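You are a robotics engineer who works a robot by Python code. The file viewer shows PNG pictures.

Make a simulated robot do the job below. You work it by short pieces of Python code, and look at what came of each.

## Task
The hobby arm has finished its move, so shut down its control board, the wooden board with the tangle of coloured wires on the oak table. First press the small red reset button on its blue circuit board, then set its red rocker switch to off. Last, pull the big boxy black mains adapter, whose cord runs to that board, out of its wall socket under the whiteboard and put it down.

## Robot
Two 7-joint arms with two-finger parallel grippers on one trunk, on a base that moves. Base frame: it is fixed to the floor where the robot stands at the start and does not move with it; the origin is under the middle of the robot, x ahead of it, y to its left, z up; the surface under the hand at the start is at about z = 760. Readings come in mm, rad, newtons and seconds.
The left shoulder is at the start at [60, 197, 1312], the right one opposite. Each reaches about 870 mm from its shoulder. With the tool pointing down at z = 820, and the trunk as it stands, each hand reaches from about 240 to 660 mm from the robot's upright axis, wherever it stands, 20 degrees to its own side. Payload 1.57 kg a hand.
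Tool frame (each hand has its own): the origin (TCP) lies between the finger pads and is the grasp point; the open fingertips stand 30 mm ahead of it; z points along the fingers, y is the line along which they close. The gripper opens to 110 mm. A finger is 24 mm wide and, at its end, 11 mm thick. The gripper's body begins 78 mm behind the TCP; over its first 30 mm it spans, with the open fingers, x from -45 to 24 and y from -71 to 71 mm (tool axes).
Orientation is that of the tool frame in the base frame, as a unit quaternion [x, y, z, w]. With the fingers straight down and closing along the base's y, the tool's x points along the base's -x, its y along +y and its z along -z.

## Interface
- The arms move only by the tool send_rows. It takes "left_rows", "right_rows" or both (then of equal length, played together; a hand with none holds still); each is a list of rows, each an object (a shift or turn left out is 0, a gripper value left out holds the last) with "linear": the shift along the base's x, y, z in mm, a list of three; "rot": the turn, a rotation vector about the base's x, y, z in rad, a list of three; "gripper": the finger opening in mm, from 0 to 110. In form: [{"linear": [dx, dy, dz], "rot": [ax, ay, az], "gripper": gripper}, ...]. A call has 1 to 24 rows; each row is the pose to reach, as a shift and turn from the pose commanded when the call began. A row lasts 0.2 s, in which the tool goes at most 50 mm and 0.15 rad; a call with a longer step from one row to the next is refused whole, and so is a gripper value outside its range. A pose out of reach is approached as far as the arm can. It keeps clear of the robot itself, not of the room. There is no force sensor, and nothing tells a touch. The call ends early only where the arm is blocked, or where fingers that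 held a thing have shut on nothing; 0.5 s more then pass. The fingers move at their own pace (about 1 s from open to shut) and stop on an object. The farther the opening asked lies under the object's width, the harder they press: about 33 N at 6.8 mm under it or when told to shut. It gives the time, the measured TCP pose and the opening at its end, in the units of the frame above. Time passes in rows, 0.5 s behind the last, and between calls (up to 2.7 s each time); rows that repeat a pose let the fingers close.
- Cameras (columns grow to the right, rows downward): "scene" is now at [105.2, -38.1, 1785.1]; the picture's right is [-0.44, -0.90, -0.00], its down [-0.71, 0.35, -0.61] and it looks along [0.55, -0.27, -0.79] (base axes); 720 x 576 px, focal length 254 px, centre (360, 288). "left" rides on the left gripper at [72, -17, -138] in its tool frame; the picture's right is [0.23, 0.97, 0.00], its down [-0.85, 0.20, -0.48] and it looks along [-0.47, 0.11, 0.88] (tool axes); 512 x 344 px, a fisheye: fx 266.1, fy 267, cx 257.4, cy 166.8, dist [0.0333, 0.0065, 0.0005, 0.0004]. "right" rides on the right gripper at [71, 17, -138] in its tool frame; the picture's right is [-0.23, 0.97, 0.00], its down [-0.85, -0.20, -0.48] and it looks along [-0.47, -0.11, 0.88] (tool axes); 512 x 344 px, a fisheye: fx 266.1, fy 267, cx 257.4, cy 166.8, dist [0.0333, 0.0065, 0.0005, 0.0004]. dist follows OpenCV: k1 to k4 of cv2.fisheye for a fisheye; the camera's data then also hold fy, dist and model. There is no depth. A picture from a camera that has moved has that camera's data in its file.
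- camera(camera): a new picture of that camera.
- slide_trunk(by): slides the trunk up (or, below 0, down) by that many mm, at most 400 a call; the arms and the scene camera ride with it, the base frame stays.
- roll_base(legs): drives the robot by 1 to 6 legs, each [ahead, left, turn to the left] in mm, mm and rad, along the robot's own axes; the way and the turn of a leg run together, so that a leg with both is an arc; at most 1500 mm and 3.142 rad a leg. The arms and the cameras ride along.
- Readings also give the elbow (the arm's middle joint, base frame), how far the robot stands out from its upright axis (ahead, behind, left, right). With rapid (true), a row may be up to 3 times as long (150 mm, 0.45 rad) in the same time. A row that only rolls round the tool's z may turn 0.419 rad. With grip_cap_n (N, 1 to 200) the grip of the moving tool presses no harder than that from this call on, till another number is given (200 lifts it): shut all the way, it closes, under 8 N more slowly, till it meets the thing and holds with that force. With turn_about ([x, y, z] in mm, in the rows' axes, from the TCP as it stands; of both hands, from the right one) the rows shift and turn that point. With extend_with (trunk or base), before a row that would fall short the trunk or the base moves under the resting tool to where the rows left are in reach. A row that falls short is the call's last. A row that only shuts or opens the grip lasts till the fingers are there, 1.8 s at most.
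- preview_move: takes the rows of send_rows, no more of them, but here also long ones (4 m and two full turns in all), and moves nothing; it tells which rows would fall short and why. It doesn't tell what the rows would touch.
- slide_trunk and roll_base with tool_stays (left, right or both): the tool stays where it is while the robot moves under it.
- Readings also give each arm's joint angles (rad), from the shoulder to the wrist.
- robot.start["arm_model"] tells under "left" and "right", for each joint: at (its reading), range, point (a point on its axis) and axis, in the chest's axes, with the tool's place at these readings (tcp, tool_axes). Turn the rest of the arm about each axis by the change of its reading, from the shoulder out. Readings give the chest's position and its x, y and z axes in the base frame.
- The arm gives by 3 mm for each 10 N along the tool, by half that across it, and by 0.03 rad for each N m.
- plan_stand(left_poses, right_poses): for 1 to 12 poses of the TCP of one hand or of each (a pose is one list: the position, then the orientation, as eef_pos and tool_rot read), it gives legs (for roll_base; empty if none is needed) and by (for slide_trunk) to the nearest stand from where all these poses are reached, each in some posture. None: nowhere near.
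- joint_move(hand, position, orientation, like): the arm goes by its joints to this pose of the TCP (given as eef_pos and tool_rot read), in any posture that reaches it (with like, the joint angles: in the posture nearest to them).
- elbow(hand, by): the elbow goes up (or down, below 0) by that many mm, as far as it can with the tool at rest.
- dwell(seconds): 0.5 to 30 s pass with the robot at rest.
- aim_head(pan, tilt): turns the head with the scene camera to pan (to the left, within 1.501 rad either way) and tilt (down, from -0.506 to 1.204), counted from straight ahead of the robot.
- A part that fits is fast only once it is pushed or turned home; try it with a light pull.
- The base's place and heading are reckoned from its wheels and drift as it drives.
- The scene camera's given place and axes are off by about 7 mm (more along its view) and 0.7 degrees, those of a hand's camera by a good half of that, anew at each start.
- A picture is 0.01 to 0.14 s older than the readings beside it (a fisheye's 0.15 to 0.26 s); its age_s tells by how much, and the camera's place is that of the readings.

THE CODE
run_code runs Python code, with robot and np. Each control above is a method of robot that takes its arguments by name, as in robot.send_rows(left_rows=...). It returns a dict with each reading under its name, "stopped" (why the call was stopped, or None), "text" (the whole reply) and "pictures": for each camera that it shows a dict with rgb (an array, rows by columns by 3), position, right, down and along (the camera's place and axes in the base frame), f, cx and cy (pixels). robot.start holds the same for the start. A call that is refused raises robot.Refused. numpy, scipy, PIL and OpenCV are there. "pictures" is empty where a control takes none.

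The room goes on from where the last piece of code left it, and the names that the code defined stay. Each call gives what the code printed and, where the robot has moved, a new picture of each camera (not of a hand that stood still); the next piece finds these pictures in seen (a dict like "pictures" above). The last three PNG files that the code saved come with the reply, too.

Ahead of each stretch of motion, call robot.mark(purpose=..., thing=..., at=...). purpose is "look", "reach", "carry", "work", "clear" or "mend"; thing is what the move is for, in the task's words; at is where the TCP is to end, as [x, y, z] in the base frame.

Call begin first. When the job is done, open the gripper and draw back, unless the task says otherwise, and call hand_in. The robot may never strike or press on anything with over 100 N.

Request:
begin()

```text
The code runs in /workdir/runs/start0.
clock: 0.0
left_eef_pos: [447.4, -59.3, 1148.4]
left_tool_rot: [0.001, 1.0, 0.002, -0.001]
left_opening: 110.1
left_joint angles: [-0.543, 0.562, 0.054, 1.674, -0.037, 0.906, 0.613]
left_elbow: [225.1, 94.6, 1555.6]
right_eef_pos: [305.3, -438.2, 1131.0]
right_tool_rot: [0.0, 1.0, 0.001, -0.001]
right_opening: 110.3
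right_joint angles: [0.578, 0.298, -0.22, 2.19, 0.103, 0.663, -0.871]
right_elbow: [157.1, -273.6, 1600.4]
trunk travel left (down, up): [-807.0, 183.0]
robot x, y, heading: [-0.4, -1.9, -0.007]
stands out: [502.0, 320.0, 308.0, 510.0]
chest position: [2.4, -2.9, 1311.0]
chest axes: [[1.0, 0.0, -0.0018], [0.0, 1.0, 0.0017], [0.0018, -0.0017, 1.0]]
head pan, tilt: [-0.452, 0.909]
at 0 s; pictures: scene, right, left
```

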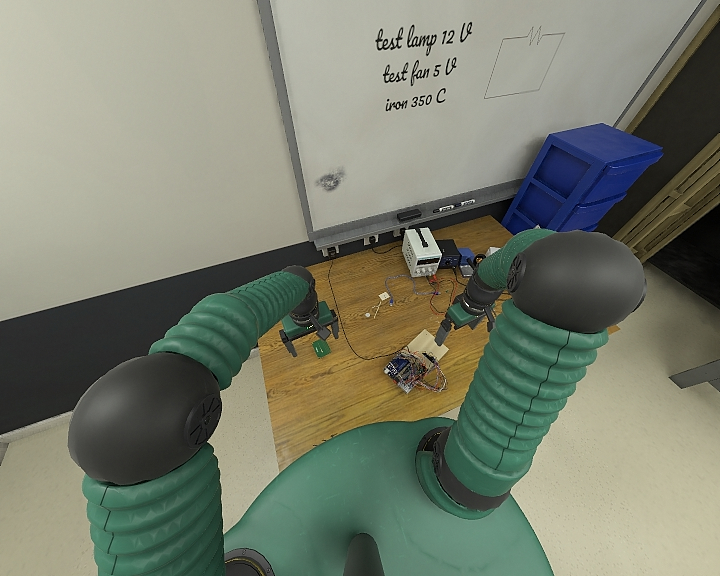

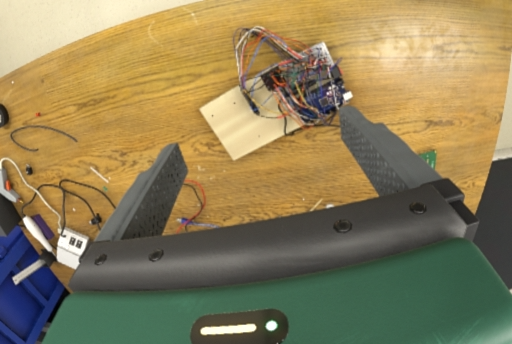

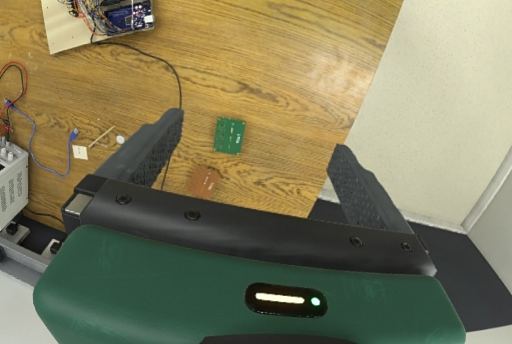

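```python
import cv2, json
from PIL import Image
print(robot.start.keys())
print(robot.start['arm_model'])
P=robot.start['pictures']
for k,p in P.items():
    print(k,{a:b for a,b in p.items() if a!='rgb'})
def crop(p,box,s,name):
    im=Image.fromarray(p['rgb'] if isinstance(p,dict) else p).crop(box)
    im=im.resize((int(im.width*s),int(im.height*s)),Image.BICUBIC); im.save(name)
crop(P['scene'],(290,190,530,410),4.5,'a.png')
crop(P['right'],(190,10,370,170),6,'b.png')
crop(P['left'],(0,0,260,300),3.5,'c.png')
```

```text
dict_keys(['stopped', 'text', 'clock', 'left_eef_pos', 'left_tool_rot', 'left_opening', 'left_joint angles', 'left_elbow', 'right_eef_pos', 'right_tool_rot', 'right_opening', 'right_joint angles', 'right_elbow', 'trunk travel left (down, up)', 'robot x, y, heading', 'stands out', 'chest position', 'chest axes', 'head pan, tilt', 'pictures', 'arm_model'])
{'left': {'at': [-0.5428, 0.56147, 0.05463, 1.6736, -0.03683, 0.90652, 0.61174], 'range': [[-2.25147, 2.25147], [-0.31416, 2.70526], [-2.56563, 2.56563], [0.03491, 2.56563], [-2.86234, 2.86234], [-2.00713, 2.00713], [-3.00197, 3.00197]], 'point': [[57.8, 199.3, -99.3], [57.6, 199.5, 0.7], [100.0, 174.0, 79.7], [223.5, 97.3, 245.3], [306.0, 41.0, 212.5], [441.9, -54.5, 83.4], [442.1, -54.7, 13.4]], 'axis': [[-0.0018, 0.0017, 1.0], [0.5166, 0.8562, -0.0005], [-0.4543, 0.2735, -0.8478], [0.5555, 0.831, -0.0295], [-0.6462, 0.4537, 0.6136], [0.5743, 0.8186, -0.0005], [-0.0027, 0.0025, 1.0]], 'slides': [False, False, False, False, False, False, False], 'tcp': [442.6, -55.1, -159.6], 'tool_axes': [[-1.0, 0.0, -0.0027], [0.0, 1.0, -0.0025], [0.0027, -0.0025, -1.0]]}, 'right': {'at': [0.5784, 0.29775, -0.22061, 2.18969, 0.10367, 0.66253, -0.87127], 'range': [[-2.25147, 2.25147], [-0.31416, 2.70526], [-2.56563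, 2.56563], [0.03491, 2.56563], [-2.86234, 2.86234], [-2.00713, 2.00713], [-3.00197, 3.00197]], 'point': [[57.8, -195.1, -98.6], [57.6, -194.9, 1.4], [80.3, -209.7, 90.6], [156.9, -268.8, 288.5], [216.9, -334.5, 232.5], [300.6, -434.1, 67.1], [300.7, -434.3, -2.9]], 'axis': [[0.0018, -0.0017, -1.0], [0.5467, 0.8373, -0.0005], [0.2439, -0.1587, 0.9567], [0.7088, 0.7025, -0.0641], [0.3977, -0.473, -0.7862], [0.7653, 0.6437, -0.0002], [0.0022, -0.0029, -1.0]], 'slides': [False, False, False, False, False, False, False], 'tcp': [301.1, -434.8, -175.9], 'tool_axes': [[-1.0, 0.0002, -0.0022], [0.0002, 1.0, -0.0029], [0.0022, -0.0029, -1.0]]}}
scene {'position': array([ 105.2,  -38.1, 1785.1]), 'right': array([-4.369e-01, -8.995e-01, -8.000e-04]), 'down': array([-0.711 ,  0.3459, -0.6122]), 'along': array([ 0.551 , -0.267 , -0.7907]), 'f': 254.4, 'cx': 360.0, 'cy': 288.0, 'age_s': 0.05}
right {'position': array([ 234. , -422.1, 1270.7]), 'right': array([2.278e-01, 9.737e-01, 1.000e-04]), 'down': array([ 0.8561, -0.2003,  0.4765]), 'along': array([ 0.4639, -0.1084, -0.8792]), 'f': 266.1, 'cx': 257.4, 'cy': 166.8, 'fy': 267.0, 'dist': array([0.0333, 0.0065, 0.0005, 0.0004]), 'model': 'fisheye', 'age_s': 0.222}
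left {'position': array([ 376. ,  -77.3, 1287.5]), 'right': array([-0.2257,  0.9741,  0.0021]), 'down': array([0.8554, 0.1972, 0.479 ]), 'along': array([ 0.4661,  0.1099, -0.8778]), 'f': 266.1, 'cx': 257.4, 'cy': 166.8, 'fy': 267.0, 'dist': array([0.0333, 0.0065, 0.0005, 0.0004]), 'model': 'fisheye', 'age_s': 0.233}
at 0 s; pictures: a.png, b.png, c.png
```

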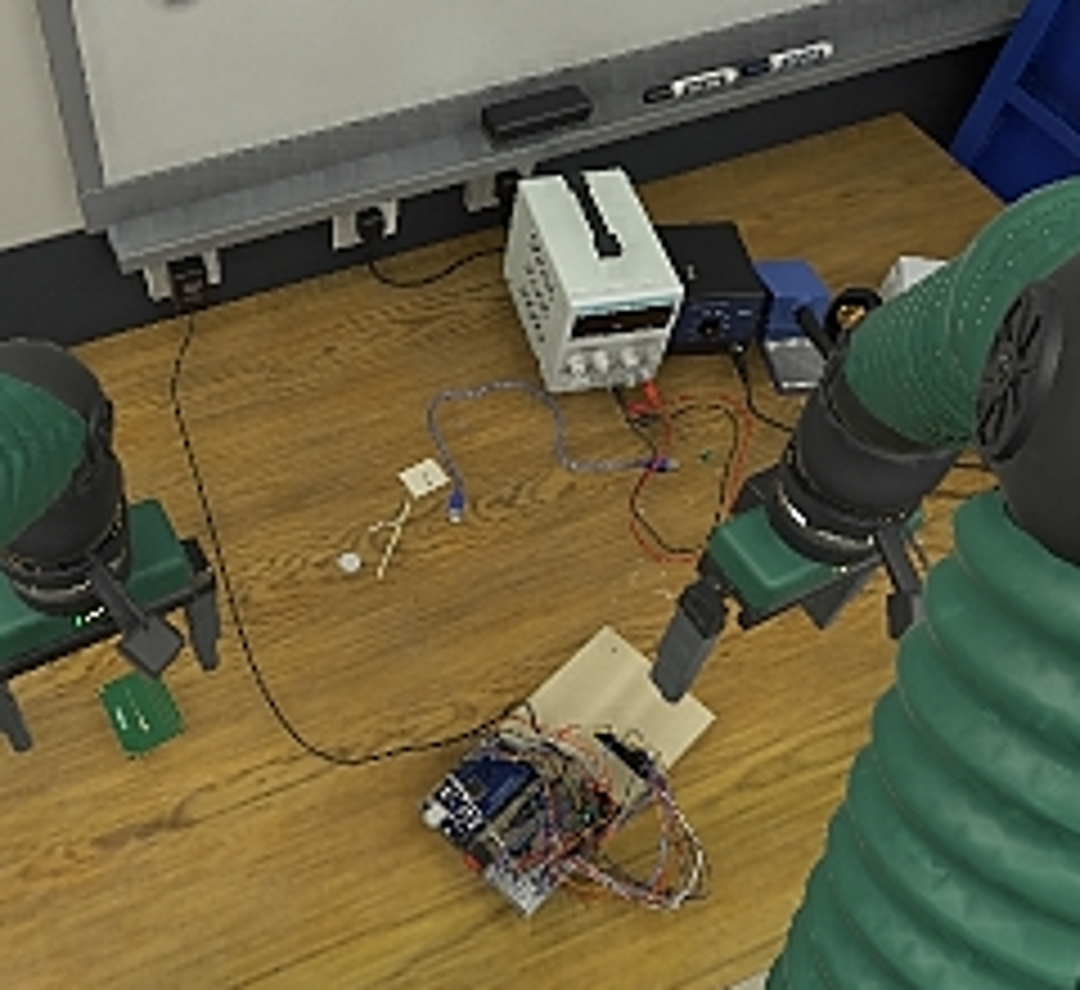

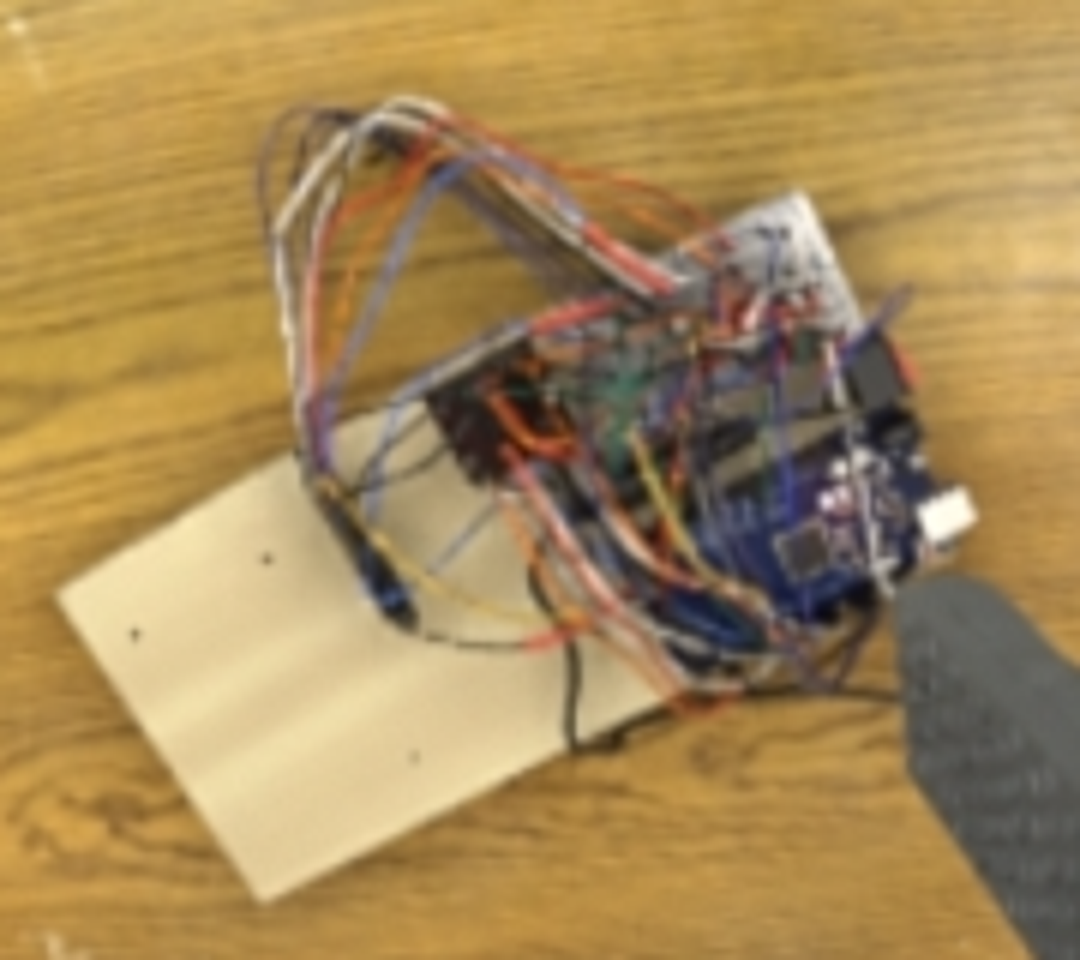

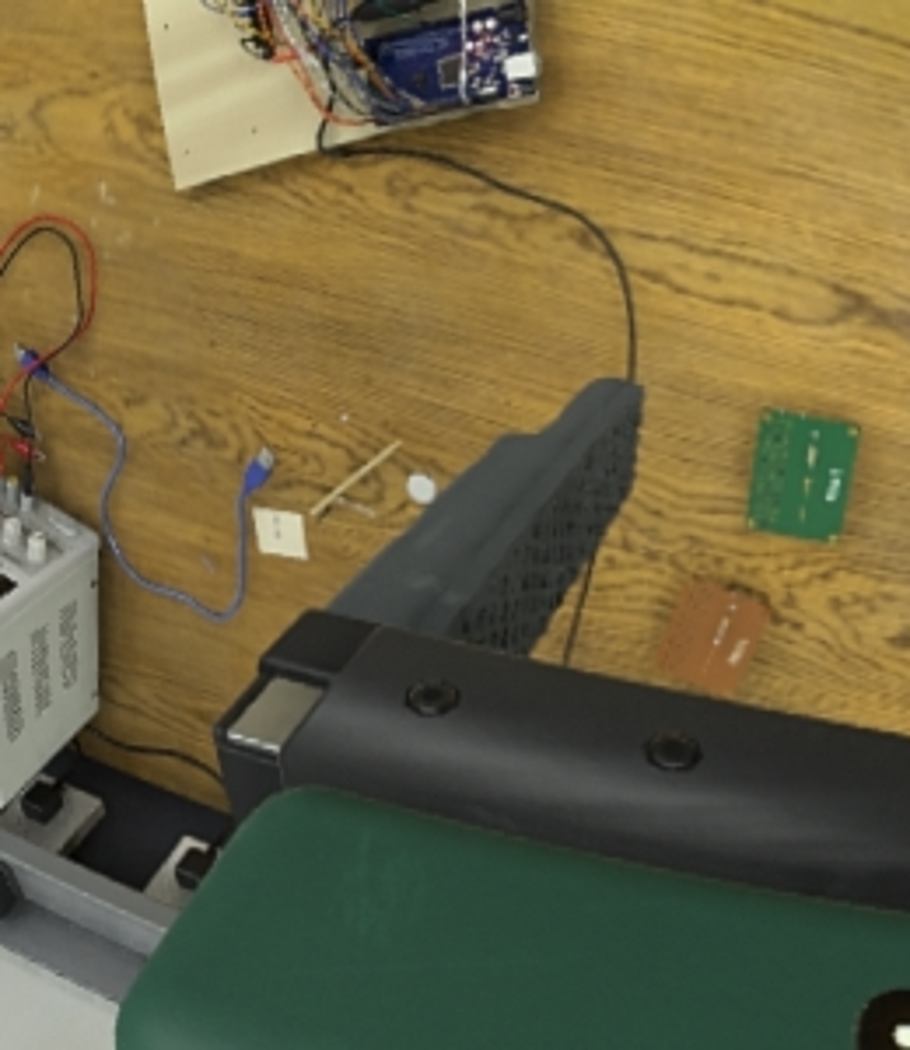

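```python
from scipy.spatial.transform import Rotation as R, Slerp
np.set_printoptions(precision=3,suppress=True,linewidth=150)
def ray(p,u,v):
    if p.get('model')=='fisheye':
        xd=(u-p['cx'])/p['f']; yd=(v-p['cy'])/p['fy']; td=np.hypot(xd,yd); t=td; k=p['dist']
        for _ in range(20):
            t=td/(1+k[0]*t**2+k[1]*t**4+k[2]*t**6+k[3]*t**8)
        s=np.sin(t)/max(td,1e-9); d=np.array([xd*s,yd*s,np.cos(t)])
    else:
        d=np.array([(u-p['cx'])/p['f'],(v-p['cy'])/p['f'],1])
    d=d[0]*np.array(p['right'])+d[1]*np.array(p['down'])+d[2]*np.array(p['along'])
    return np.array(p['position'],float),d/np.linalg.norm(d)
def proj(p,X):
    d=np.array(X,float)-p['position']; x,y,z=d@p['right'],d@p['down'],d@p['along']
    if p.get('model')=='fisheye':
        r=np.hypot(x,y); t=np.arctan2(r,z); k=p['dist']; td=t*(1+k[0]*t**2+k[1]*t**4+k[2]*t**6+k[3]*t**8)
        return np.array([p['cx']+p['f']*td*x/r,p['cy']+p['fy']*td*y/r])
    return np.array([p['cx']+p['f']*x/z,p['cy']+p['f']*y/z])
def onz(p,u,v,z):
    o,d=ray(p,u,v); return o+d*(z-o[2])/d[2]
def tri(obs):
    A=np.zeros((3,3));b=np.zeros(3); rs=[]
    for p,u,v in obs:
        o,d=ray(p,u,v); M=np.eye(3)-np.outer(d,d); A+=M;b+=M@o; rs.append((o,M))
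    X=np.linalg.solve(A,b); return X,[round(float(np.linalg.norm(M@(X-o))),1) for o,M in rs]
S0,R0,L0=P['scene'],P['right'],P['left']
s=lambda x,y:(S0,290+x/4.5-.5,190+y/4.5-.5)
r=lambda x,y:(R0,190+x/6-.5,10+y/6-.5)
l=lambda x,y:(L0,x/3.5-.5,y/3.5-.5)
print('corner',tri([s(607,627),r(265,903),l(177,190)]))
print('corner2',tri([s(715,717),r(57,597)]))
print('usb',tri([s(432,817),r(947,515),l(520,66)]))
print('usb',tri([r(947,515),l(520,66)]))
print('chip',tri([r(803,550),l(453,72)]))
print('red',tri([s(470,862),r(905,365)]))
print('bb corner',tri([s(530,914),r(800,192)]))
print('disc',tri([s(349,562),l(421,488)]))
print('green',tri([s(142,714),l(803,475)]))
print('plug2',tri([s(370,222),l(195,866)]))
print('plug3',tri([s(508,187),l(42,800)]))
for q in [(80,343),(370,264),(900,113),(190,318)]: print(onz(*s(*q),760))
for q in [(262,345),(278,470),(462,405),(620,330)]: print(onz(S0,*q,760))
crop(P['scene'],(305,225,385,275),12,'a.png')
crop(P['right'],(300,50,364,120),14,'b.png')
crop(P['left'],(100,0,164,40),14,'c.png')
```

```text
corner (array([ 476.079, -534.046,  766.246]), [6.8, 5.0, 2.4])
corner2 (array([ 340.478, -554.524,  810.581]), [2.9, 2.9])
usb (array([ 381.32 , -281.97 ,  787.788]), [2.1, 3.4, 2.5])
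usb (array([ 381.273, -281.036,  785.985]), [2.7, 2.7])
chip (array([ 388.382, -326.84 ,  772.075]), [3.0, 3.0])
red (array([ 328.616, -291.12 ,  799.558]), [2.5, 2.5])
bb corner (array([ 271.575, -314.39 ,  799.113]), [1.4, 1.4])
disc (array([ 673.76 , -352.485,  734.079]), [3.3, 3.3])
green (array([573.575, -87.166, 811.39 ]), [0.4, 0.4])
plug2 (array([1069.078, -585.127,  809.197]), [5.7, 5.7])
plug3 (array([1044.541, -770.93 ,  816.696]), [4.0, 4.0])
[1084.231 -192.335  760.   ]
[1052.578 -573.025  760.   ]
[  995.523 -1413.796   760.   ]
[1064.741 -328.306  760.   ]
[724.087 135.417 760.   ]
[258.053 187.54  760.   ]
[ 151.873 -485.927  760.   ]
[   90.386 -1334.932   760.   ]
at 0 s; pictures: a.png, b.png, c.png
```

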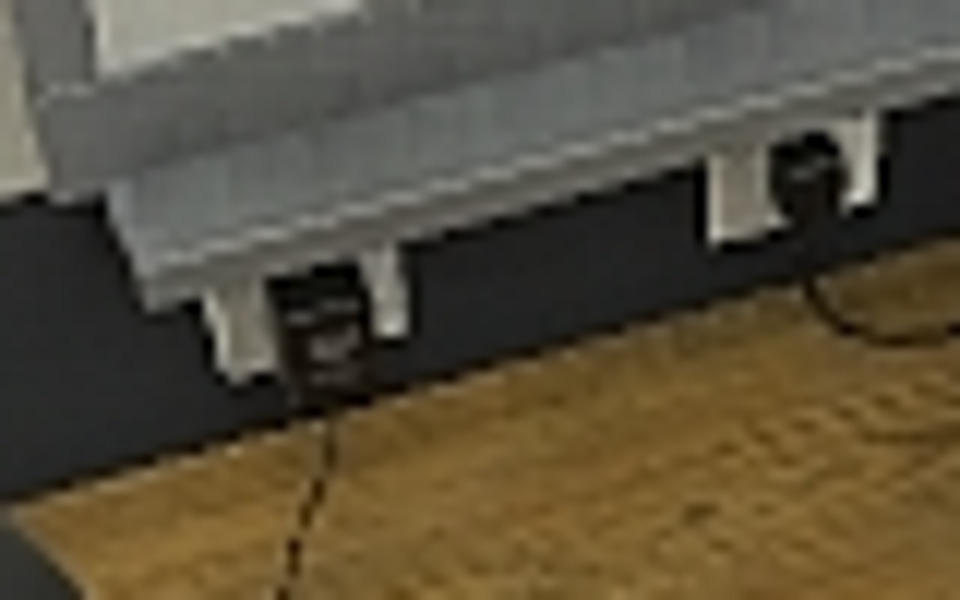

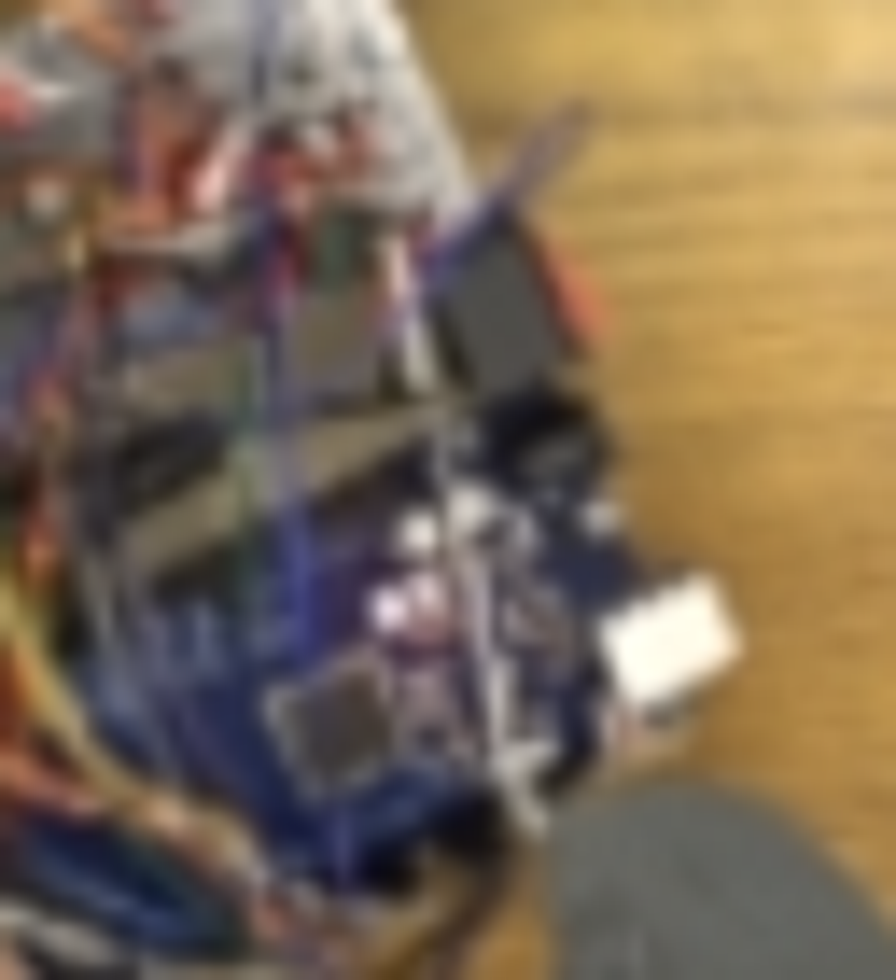

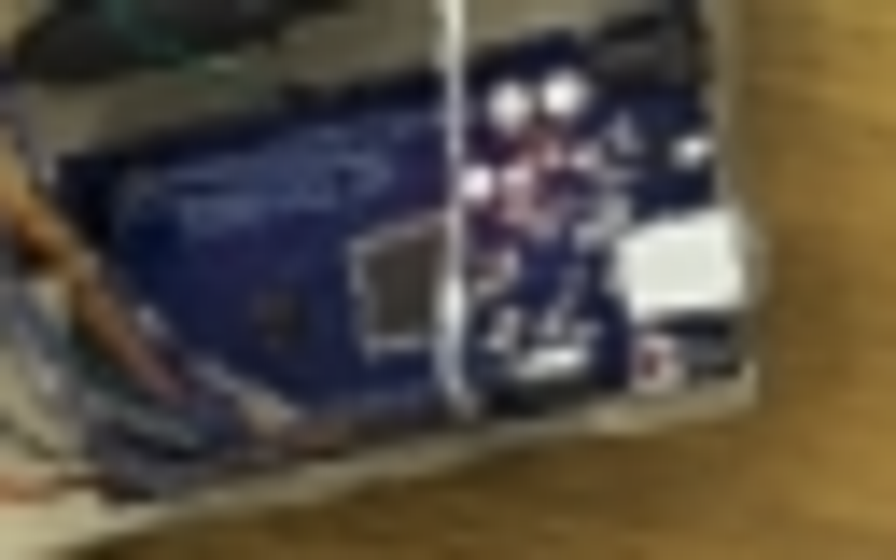

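```python
crop(P['left'],(60,90,460,250),3,'a.png')
crop(P['right'],(60,90,460,270),3,'b.png')
crop(P['scene'],(270,290,350,365),12,'c.png')
print('btn',onz(L0,100+652/14-.5,362/14-.5,778), tri([(L0,100+652/14-.5,362/14-.5),(R0,300+625/14-.5,50+735/14-.5)]))
print('platform',onz(S0,400,420,1200),onz(S0,300,455,1200))
def frame(z,y):
    z=np.array(z,float);z/=np.linalg.norm(z); y=np.array(y,float); y-=z*(y@z); y/=np.linalg.norm(y); return R.from_matrix(np.c_[np.cross(y,z),y,z])
for pitch in (0,20,35):
    a=np.radians(pitch); q=frame([np.cos(a),-0.07*np.cos(a),-np.sin(a)],[0.07,1,0]).as_quat()
    for h in('left','right'):
        try:
            o=robot.plan_stand(**{h+'_poses':[[1030,-330,840,*q],[950,-325,840,*q]]}); print(pitch,h,o['text'] if o else o)
        except Exception as e: print(e)
def toolpt(p,st,h,u,v,axis,val):
    o,d=ray(p,u,v); Rt=R.from_quat(st[h+'_tool_rot']); o=Rt.inv().apply(o-st[h+'_eef_pos']); d=Rt.inv().apply(d); return o+d*(val-o[axis])/d[axis]
for uv in [(183,110),(182,137),(150,187),(128,182)]: print(toolpt(L0,robot.start,'left',*uv,1,-55))
for uv in [(336,145),(327,170),(352,228),(383,233)]: print(toolpt(L0,robot.start,'left',*uv,1,55))
```

```text
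btn [ 397.679 -287.539  778.   ] (array([ 395.532, -286.551,  777.839]), [2.3, 2.3])
platform [ 165.052 -158.952 1200.   ] [ 197.112   46.403 1200.   ]
0 left legs: None
by: None
0 right legs: [[675.0, 300.0, 0.0]]
by: -200.0
20 left legs: None
by: None
20 right legs: [[675.0, 300.0, 0.0]]
by: -200.0
35 left legs: None
by: None
35 right legs: [[675.0, 300.0, 0.0]]
by: -100.0
[ 12.902 -55.     28.26 ]
[-10.098 -55.     35.678]
[ -9.771 -55.    -31.152]
[ 10.42  -55.    -57.956]
[10.274 55.    33.479]
[-10.267  55.     32.139]
[-10.288  55.    -33.052]
[  8.097  55.    -57.287]
at 0 s; pictures: scene, a.png, b.png, c.png
```

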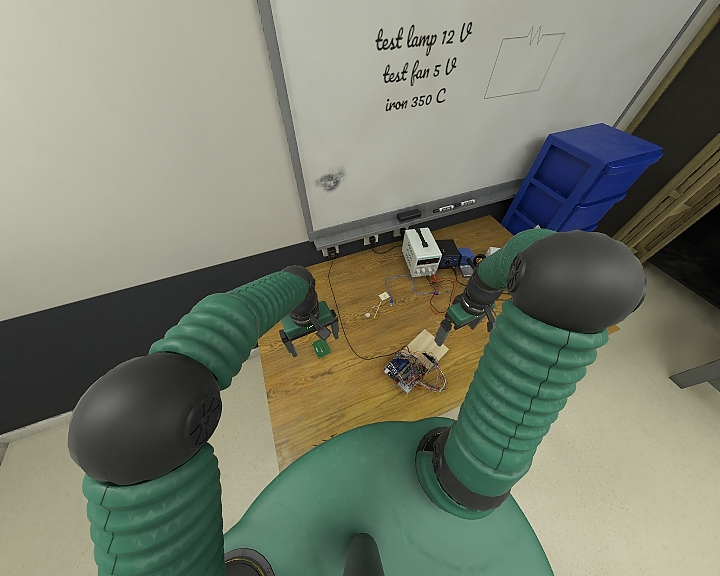

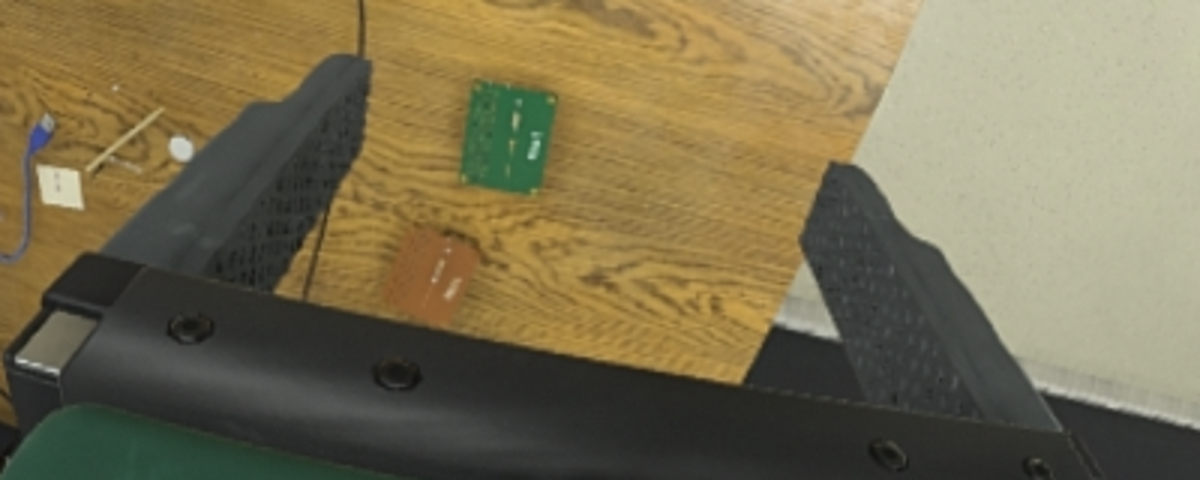

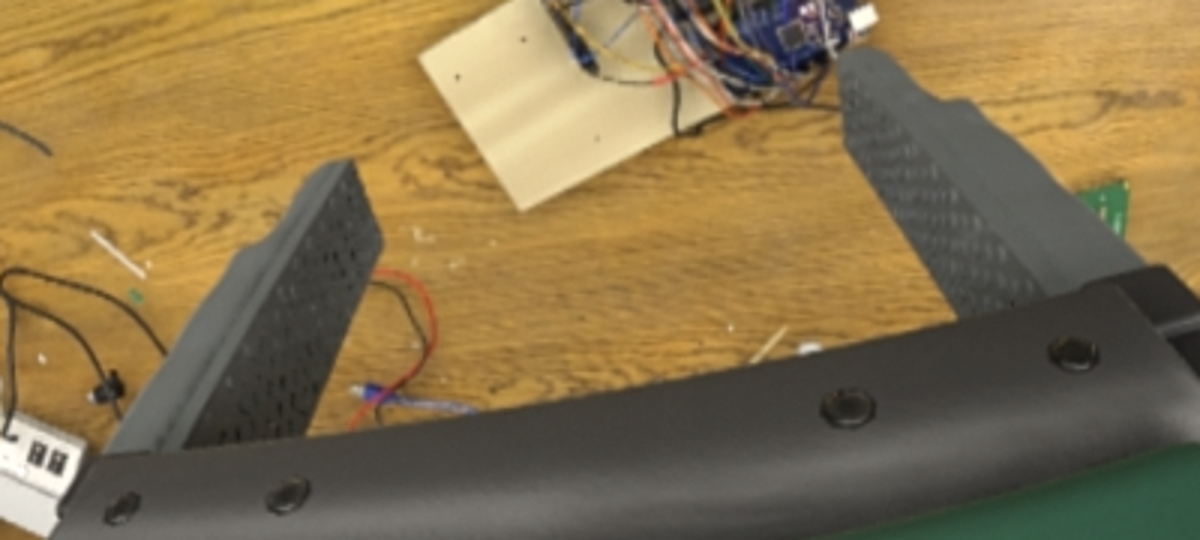

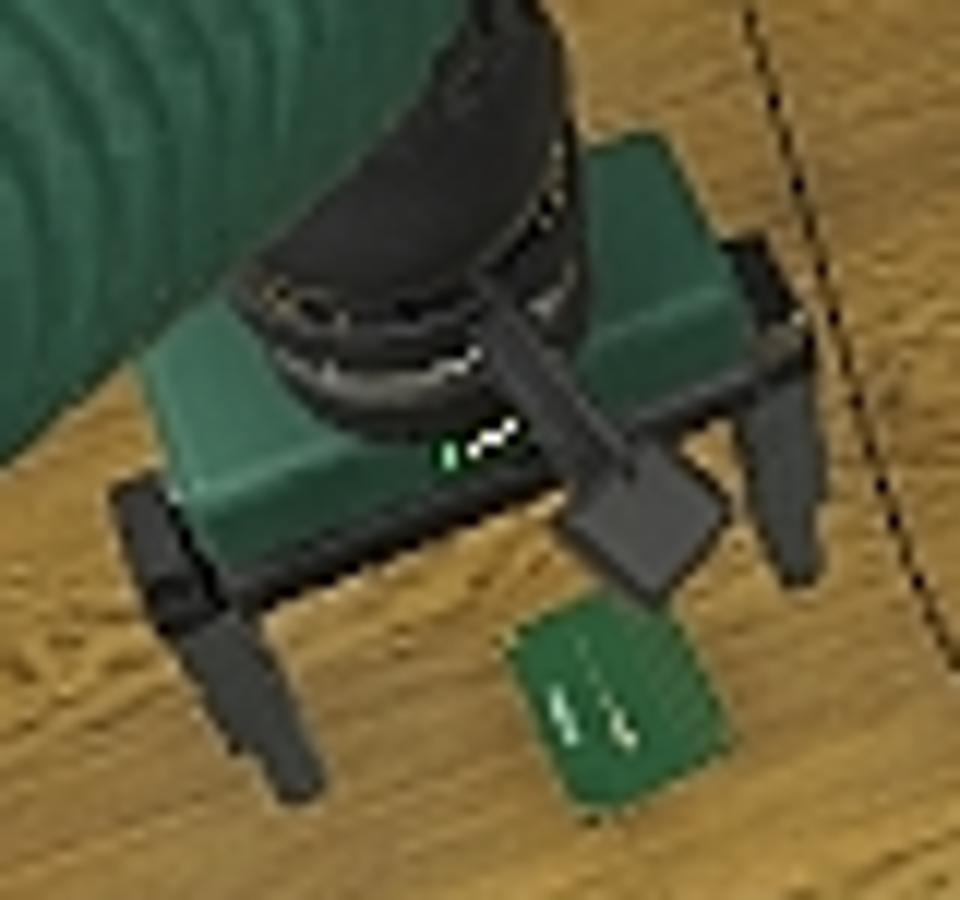

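```python
for z in (768,):
    a=onz(*r(265,903),z); b=onz(*r(57,597),z); c=onz(*r(660,705),z); d=onz(*l(177,190),z); e=onz(*l(540,100),z)
    print(a,b,c,d,e,np.degrees(np.arctan2(*(a-b)[[1,0]])),np.degrees(np.arctan2(*(c-a)[[1,0]]))-90,np.degrees(np.arctan2(*(e-d)[[1,0]]))-90)
ST=dict(robot.start)
def pose(h='right'): return np.array(ST[h+'_eef_pos'],float),R.from_quat(ST[h+'_tool_rot'])
def mkrows(p1,R1=None,g=None,h='right',v=40,w=0.12,via=None,n=None):
    p0,Rr=pose(h); p1=np.array(p1,float)
    rv=np.zeros(3) if R1 is None else (R1*Rr.inv()).as_rotvec()
    def pt(t):
        if via is None: return p0+(p1-p0)*t
        return (1-t)**2*p0+2*t*(1-t)*np.array(via,float)+t*t*p1
    N=n or 1
    while True:
        u=np.arange(N+1)/N; t=0.5*u+0.5*(3*u**2-2*u**3)
        pts=np.array([pt(x) for x in t])
        if np.linalg.norm(np.diff(pts,axis=0),axis=1).max()<=v and np.diff(t).max()*np.linalg.norm(rv)<=w: break
        N+=1
    rows=[]
    for x,q in zip(t[1:],pts[1:]):
        row={'linear':(q-p0).tolist(),'rot':(rv*x).tolist()}
        if g is not None: row['gripper']=g
        rows.append(row)
    return rows
def send(rows,h='right',**k):
    global ST
    o=robot.send_rows(**{h+'_rows':rows},**k); ST=o
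    print(len(rows),'rows; stopped:',o['stopped'],o[h+'_eef_pos'],o[h+'_tool_rot'],o[h+'_opening']); return o
th=np.radians(17); ex=np.array([np.cos(th),np.sin(th),0]); ey=np.array([-np.sin(th),np.cos(th),0])
Rb=frame([0,0,-1],ey)
tgt=[412,-268,900]
robot.mark(purpose='reach',thing='small red reset button',at=tgt)
o=send(mkrows(tgt,Rb,g=0,via=[385,-310,1050]))
print(o['text'])
```

```text
[ 471.805 -529.452  768.   ] [ 347.076 -566.85   768.   ] [ 430.067 -380.797  768.   ] [ 476.208 -529.518  768.   ] [ 401.598 -274.718  768.   ] 16.690526979390768 15.683118993412648 16.320915396584155
10 rows; stopped: None [411.9, -268.2, 899.7] [-0.146, 0.989, -0.002, 0.0] 0.0
clock: 2.5
left_eef_pos: [447.4, -59.3, 1148.2]
left_tool_rot: [0.001, 1.0, 0.002, -0.001]
left_opening: 110.1
left_joint angles: [-0.546, 0.56, 0.054, 1.674, -0.038, 0.908, 0.614]
left_elbow: [225.6, 94.0, 1555.1]
right_eef_pos: [411.9, -268.2, 899.7]
right_tool_rot: [-0.146, 0.989, -0.002, 0.0]
right_opening: 0.0
right_joint angles: [0.168, 1.007, -0.026, 2.012, 0.14, 0.119, -0.614]
right_elbow: [334.8, -242.9, 1448.0]
right joints allow a turn about the tool's z of: [4.712, -3.665]
trunk travel left (down, up): [-807.0, 183.0]
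robot x, y, heading: [-0.4, -1.9, -0.007]
stands out: [502.0, 320.0, 308.0, 328.0]
chest position: [3.3, -0.8, 1310.5]
chest axes: [[1.0, 0.0, -0.0026], [0.0, 1.0, 0.0013], [0.0026, -0.0013, 1.0]]
head pan, tilt: [-0.452, 0.909]
at 2 s; pictures: scene, right
```

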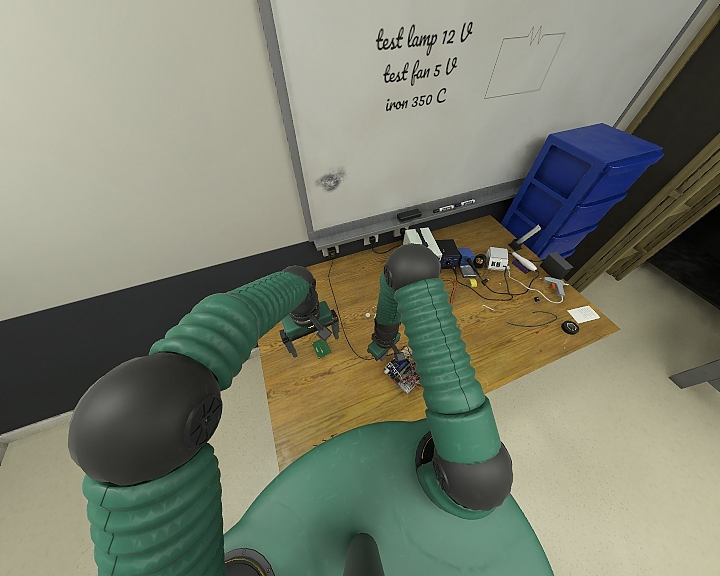

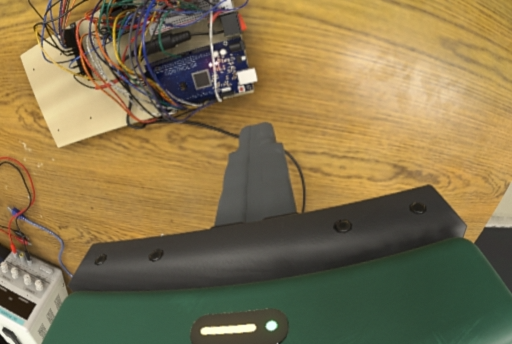

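```python
def snap(cam='right',n=4):
    global ST
    ps=[robot.camera(camera=cam) for _ in range(n)]
    p=dict(ps[-1]['pictures'][cam]); p['rgb']=np.mean([q['pictures'][cam]['rgb'] for q in ps],axis=0).round().astype(np.uint8)
    p['st']={k:v for k,v in ST.items() if k!='pictures'}
    return p
R1=snap()
print({k:v for k,v in R1.items() if k not in('rgb','st')})
crop(R1,(195,0,285,110),10,'a.png')
crop(R1,(215,110,305,200),10,'b.png')
```

```text
{'position': array([ 338.1, -271.6, 1038. ]), 'right': array([-0.063,  0.998, -0.006]), 'down': array([0.876, 0.058, 0.479]), 'along': array([ 0.479,  0.024, -0.878]), 'f': 266.1, 'cx': 257.4, 'cy': 166.8, 'fy': 267.0, 'dist': array([0.033, 0.006, 0.001, 0.   ]), 'model': 'fisheye', 'age_s': 0.221}
at 2 s; pictures: a.png, b.png
```

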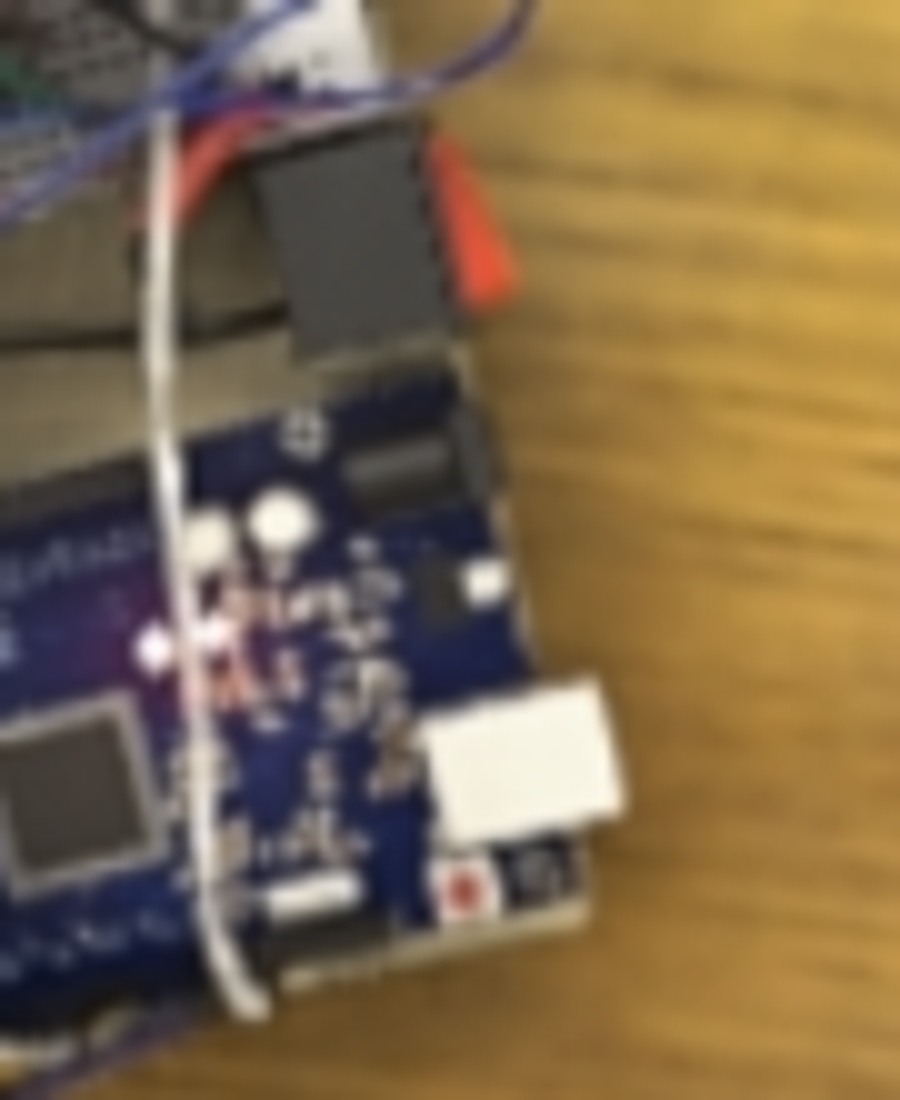

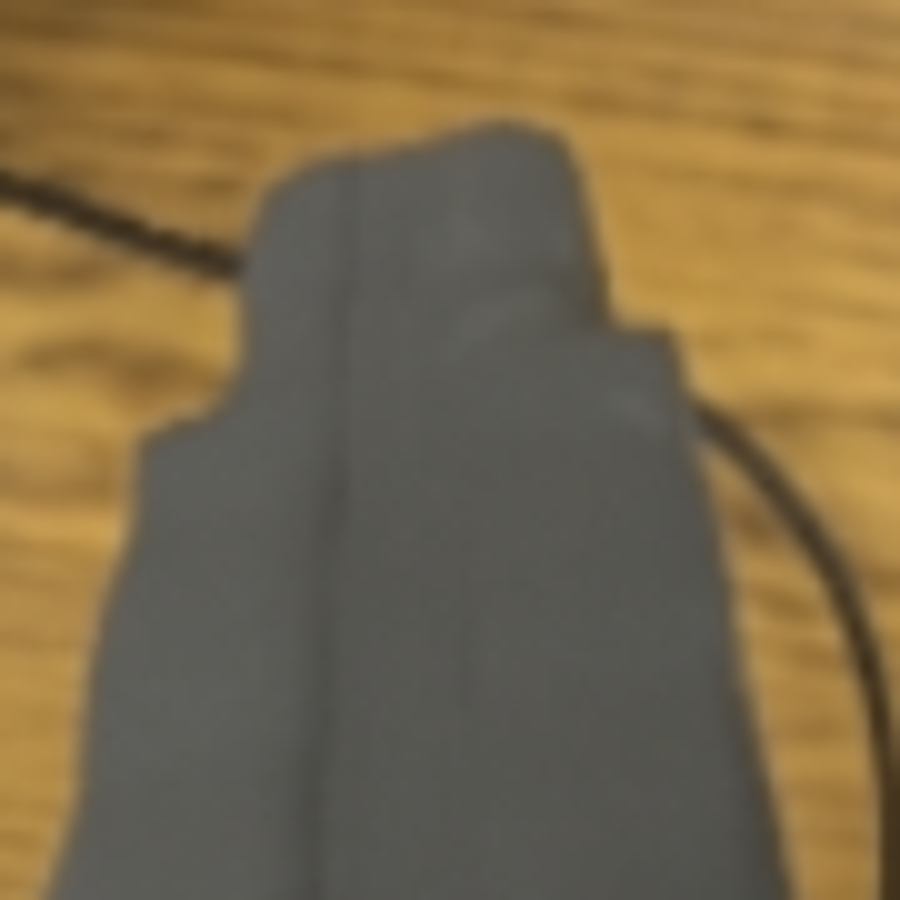

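```python
R0['st']={k:v for k,v in robot.start.items() if k!='pictures'}; L0['st']=R0['st']
r1=lambda x,y:(R1,195+x/10-.5,y/10-.5)
print('btn',tri([r1(465,891),(R0,300+625/14-.5,50+735/14-.5)]),tri([r1(465,891),(L0,100+652/14-.5,362/14-.5)]))
print('usb',tri([r1(522,764),(R0,300+672/14-.5,50+640/14-.5)]))
for x,y in [(265,180),(415,147),(570,120)]:
    print(toolpt(R1,R1['st'],'right',215+x/10-.5,110+y/10-.5,2,30))
crop(R0,(150,130,210,190),14,'a.png')
crop(R0,(325,95,385,155),14,'b.png')
im=R1['rgb'][110:240,200:310].astype(float); im=np.clip((im-60)*5,0,255).astype(np.uint8)
crop(im,(0,0,110,130),8,'c.png')
```

```text
btn (array([ 393.598, -285.847,  777.717]), [0.3, 0.3]) (array([ 395.907, -286.861,  777.125]), [2.0, 2.0])
usb (array([ 378.736, -280.39 ,  787.256]), [0.6, 0.6])
[14.096 -7.735 30.   ]
[14.054  2.613 30.   ]
[13.585 13.097 30.   ]
at 2 s; pictures: a.png, b.png, c.png
```

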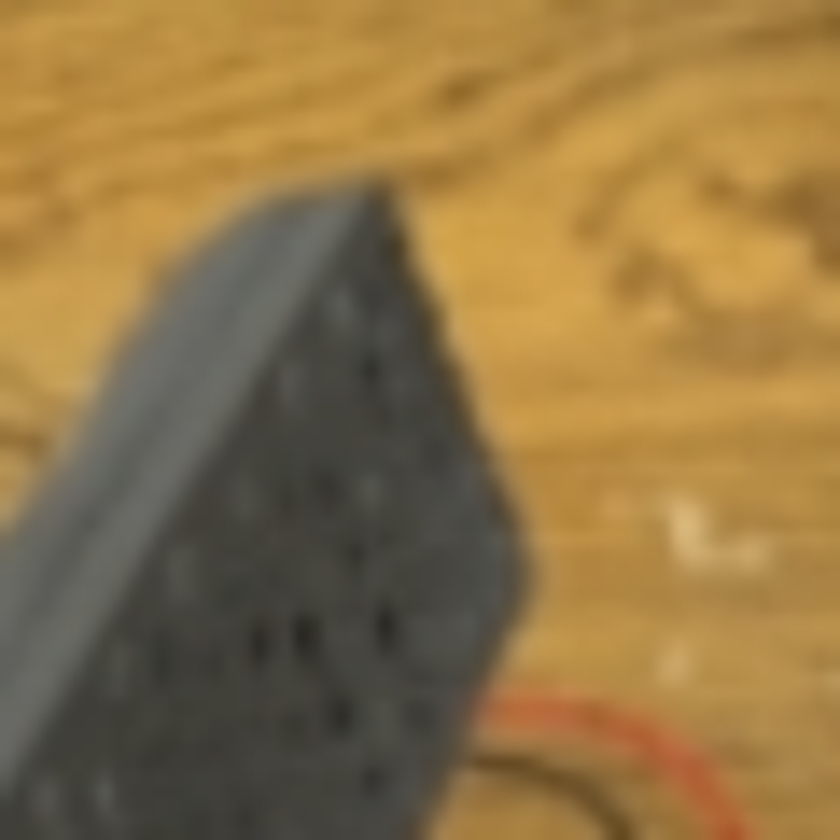

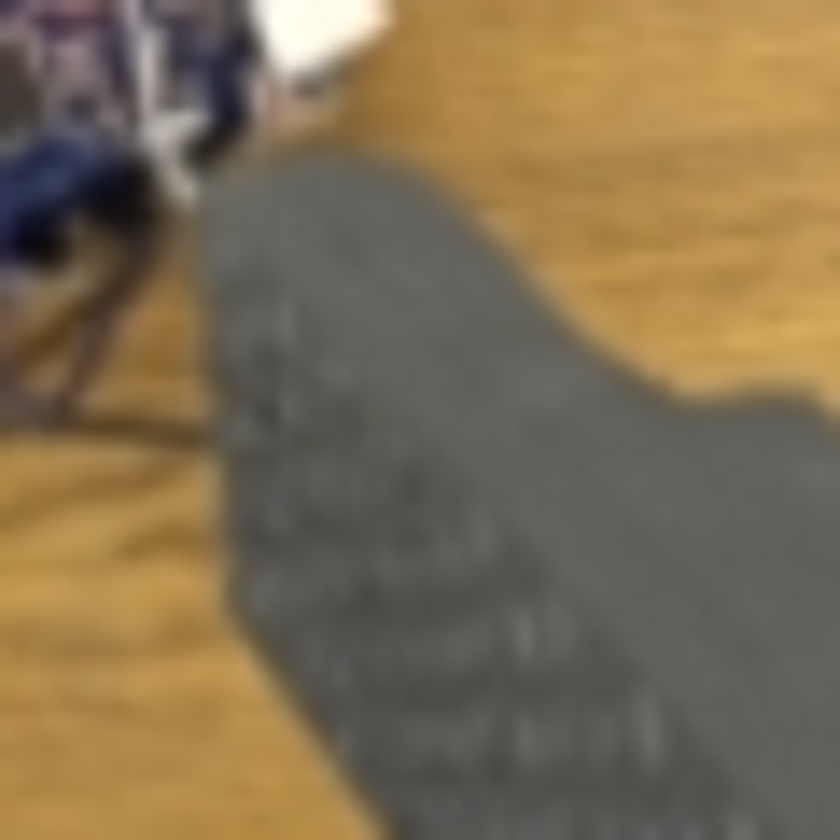

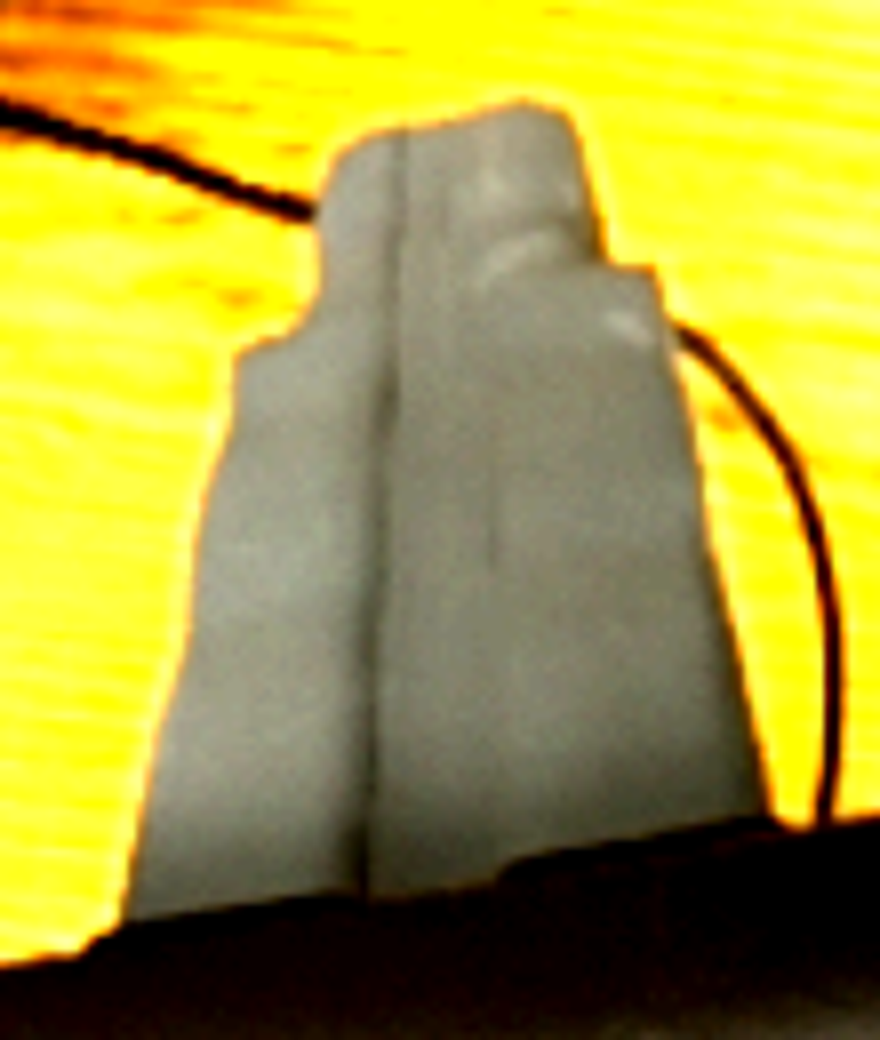

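```python
from scipy.optimize import least_squares
def projN(p,X):
    d=np.asarray(X,float)-p['position']; x,y,z=d@p['right'],d@p['down'],d@p['along']
    if p.get('model')=='fisheye':
        rr=np.hypot(x,y)+1e-9; t=np.arctan2(rr,z); k=p['dist']; td=t*(1+k[0]*t**2+k[1]*t**4+k[2]*t**6+k[3]*t**8)
        return np.stack([p['cx']+p['f']*td*x/rr,p['cy']+p['fy']*td*y/rr],-1)
    return np.stack([p['cx']+p['f']*x/z,p['cy']+p['f']*y/z],-1)
def rect(p,o,a,b,na,nb,img=None):
    A,B=np.meshgrid(np.arange(na),np.arange(nb)); X=np.array(o,float)+A[...,None]*np.array(a,float)+B[...,None]*np.array(b,float)
    uv=projN(p,X).astype(np.float32)
    return cv2.remap(p['rgb'] if img is None else img,uv[...,0],uv[...,1],cv2.INTER_CUBIC),X
def woodmask(p):
    h=cv2.cvtColor(p['rgb'],cv2.COLOR_RGB2HSV); m=((h[...,0]>12)&(h[...,0]<28)&(h[...,1]>95)&(h[...,2]>60)).astype(np.uint8)*255
    return cv2.erode(m,np.ones((3,3)))
def matches(pa,pb,o=(150,-800,760),res=1.5,n=(450,650),hw=14,sr=8,thr=0.8):
    ims=[]
    for p in(pa,pb):
        im,X=rect(p,o,[res,0,0],[0,res,0],*n); m,_=rect(p,o,[res,0,0],[0,res,0],*n,img=woodmask(p))
        g=cv2.cvtColor(im,cv2.COLOR_RGB2GRAY).astype(np.float32); g=cv2.GaussianBlur(g,(0,0),1.0)-cv2.GaussianBlur(g,(0,0),4); ims.append((g,m))
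    out=[]
    for j in range(hw+sr,n[1]-hw-sr,hw):
        for i in range(hw+sr,n[0]-hw-sr,hw):
            if min(ims[k][1][j-hw-4:j+hw+5,i-hw-4:i+hw+5].min() for k in(0,1))<128: continue
            T=ims[0][0][j-hw:j+hw+1,i-hw:i+hw+1]; W=ims[1][0][j-hw-sr:j+hw+sr+1,i-hw-sr:i+hw+sr+1]
            c=cv2.matchTemplate(W,T,cv2.TM_CCOEFF_NORMED); y,x=np.unravel_index(c.argmax(),c.shape)
            if c.max()<thr or not(0<x<2*sr and 0<y<2*sr): continue
            H=np.array([[c[y,x+1]+c[y,x-1]-2*c[y,x],(c[y+1,x+1]+c[y-1,x-1]-c[y+1,x-1]-c[y-1,x+1])/4],[0,c[y+1,x]+c[y-1,x]-2*c[y,x]]]);H[1,0]=H[0,1]
            if np.linalg.eigvalsh(-H)[0]<0.03: continue
            dd=-np.linalg.solve(H,[(c[y,x+1]-c[y,x-1])/2,(c[y+1,x]-c[y-1,x])/2])
            Xa=X[j,i]; Xb=Xa+res*np.array([x-sr+dd[0],y-sr+dd[1],0]); out.append((pa,proj(pa,Xa),pb,proj(pb,Xb)))
    return out
def mount(p,h='right'):
    Rt=R.from_quat(p['st'][h+'_tool_rot']); return Rt.inv().apply(p['position']-p['st'][h+'_eef_pos']),Rt.inv()*R.from_matrix(np.c_[p['right'],p['down'],p['along']])
print(mount(R0)[0],mount(R1)[0],mount(R0)[1].as_rotvec(),mount(R1)[1].as_rotvec())
m_t=(mount(R0)[0]+mount(R1)[0])/2; m_R=R.concatenate([mount(R0)[1],mount(R1)[1]]).mean()
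def corr(p,c):
    q=dict(p); M=R.from_matrix(np.c_[p['right'],p['down'],p['along']]); q['position']=p['position']+M.apply(c[:3]); M2=(M*R.from_rotvec(c[3:6]/1000)).as_matrix()
    q['right'],q['down'],q['along']=M2.T; return q
TC=dict(R1); TC['position']=m_t; TC['right'],TC['down'],TC['along']=m_R.as_matrix().T
MM=matches(R0,R1); print(len(MM))
fing=[(1,-55,150+380/14-.5,130+172/14-.5),(-1,-55,150+543/14-.5,130+578/14-.5),(1,55,325+195/14-.5,95+190/14-.5),(-1,55,325+228/14-.5,95+610/14-.5),(1,0,215+415/10-.5,110+147/10-.5)]
def resid(c):
    rs=[c[:3]/3,c[3:6]/7,[(c[7]-11.5)/1,(c[8]-30)/0.7]]
    cache={}
    def cc(p):
        if id(p) not in cache: cache[id(p)]=corr(p,c)
        return cache[id(p)]
    for pa,ua,pb,ub in MM:
        rs.append((proj(cc(pa),onz(cc(pb),*ub,c[6]))-ua)/0.6)
    for sx,y,u,v in fing: rs.append((proj(cc(TC),[sx*c[7],y,c[8]])-[u,v])/0.7)
    return np.concatenate(rs)
sol=least_squares(resid,[0,0,0,0,0,0,760,11.5,30],loss='soft_l1'); C=sol.x; print(C,np.sqrt(np.diag(np.linalg.inv(sol.jac.T@sol.jac))),sol.fun[-10:]*.7,np.std(sol.fun[8:-10])*.6)
def ctri(obs): return tri([(corr(p,C),u,v) for p,u,v in obs])
print('btn',ctri([r1(465,891),(R0,300+625/14-.5,50+735/14-.5)]))
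print('usb',ctri([r1(522,764),(R0,300+672/14-.5,50+640/14-.5)]))
```

```text
[  71.579   16.379 -139.525] [  71.715   17.522 -138.329] [-0.354 -0.449  1.758] [-0.353 -0.45   1.759]
58
[ -1.389   0.326   6.881  -8.16    2.163  -1.876 750.727  11.239  29.874] [0.367 0.679 1.212 2.942 1.512 3.508 1.429 0.31  0.712] [ 0.734  0.602 -0.07  -0.579 -0.362 -0.635  0.551  0.544 -0.652  0.002] 0.10344968904094712
btn (array([ 400.766, -286.897,  769.654]), [0.5, 0.5])
usb (array([ 385.594, -281.483,  779.528]), [0.2, 0.2])
at 2 s; pictures: none, as the robot has not moved
```

```python
tgt=[409,-278,832]
robot.mark(purpose='reach',thing='small red reset button',at=tgt)
o=send(mkrows(tgt,Rb,v=25))
R2=snap()
print(mount(R2)[0])
crop(R2,(200,0,310,140),8,'a.png')
```

```text
4 rows; stopped: None [408.0, -276.9, 833.4] [-0.149, 0.989, 0.0, 0.0] 0.0
[  71.578   16.627 -139.3  ]
at 5 s; pictures: scene, right, a.png
```

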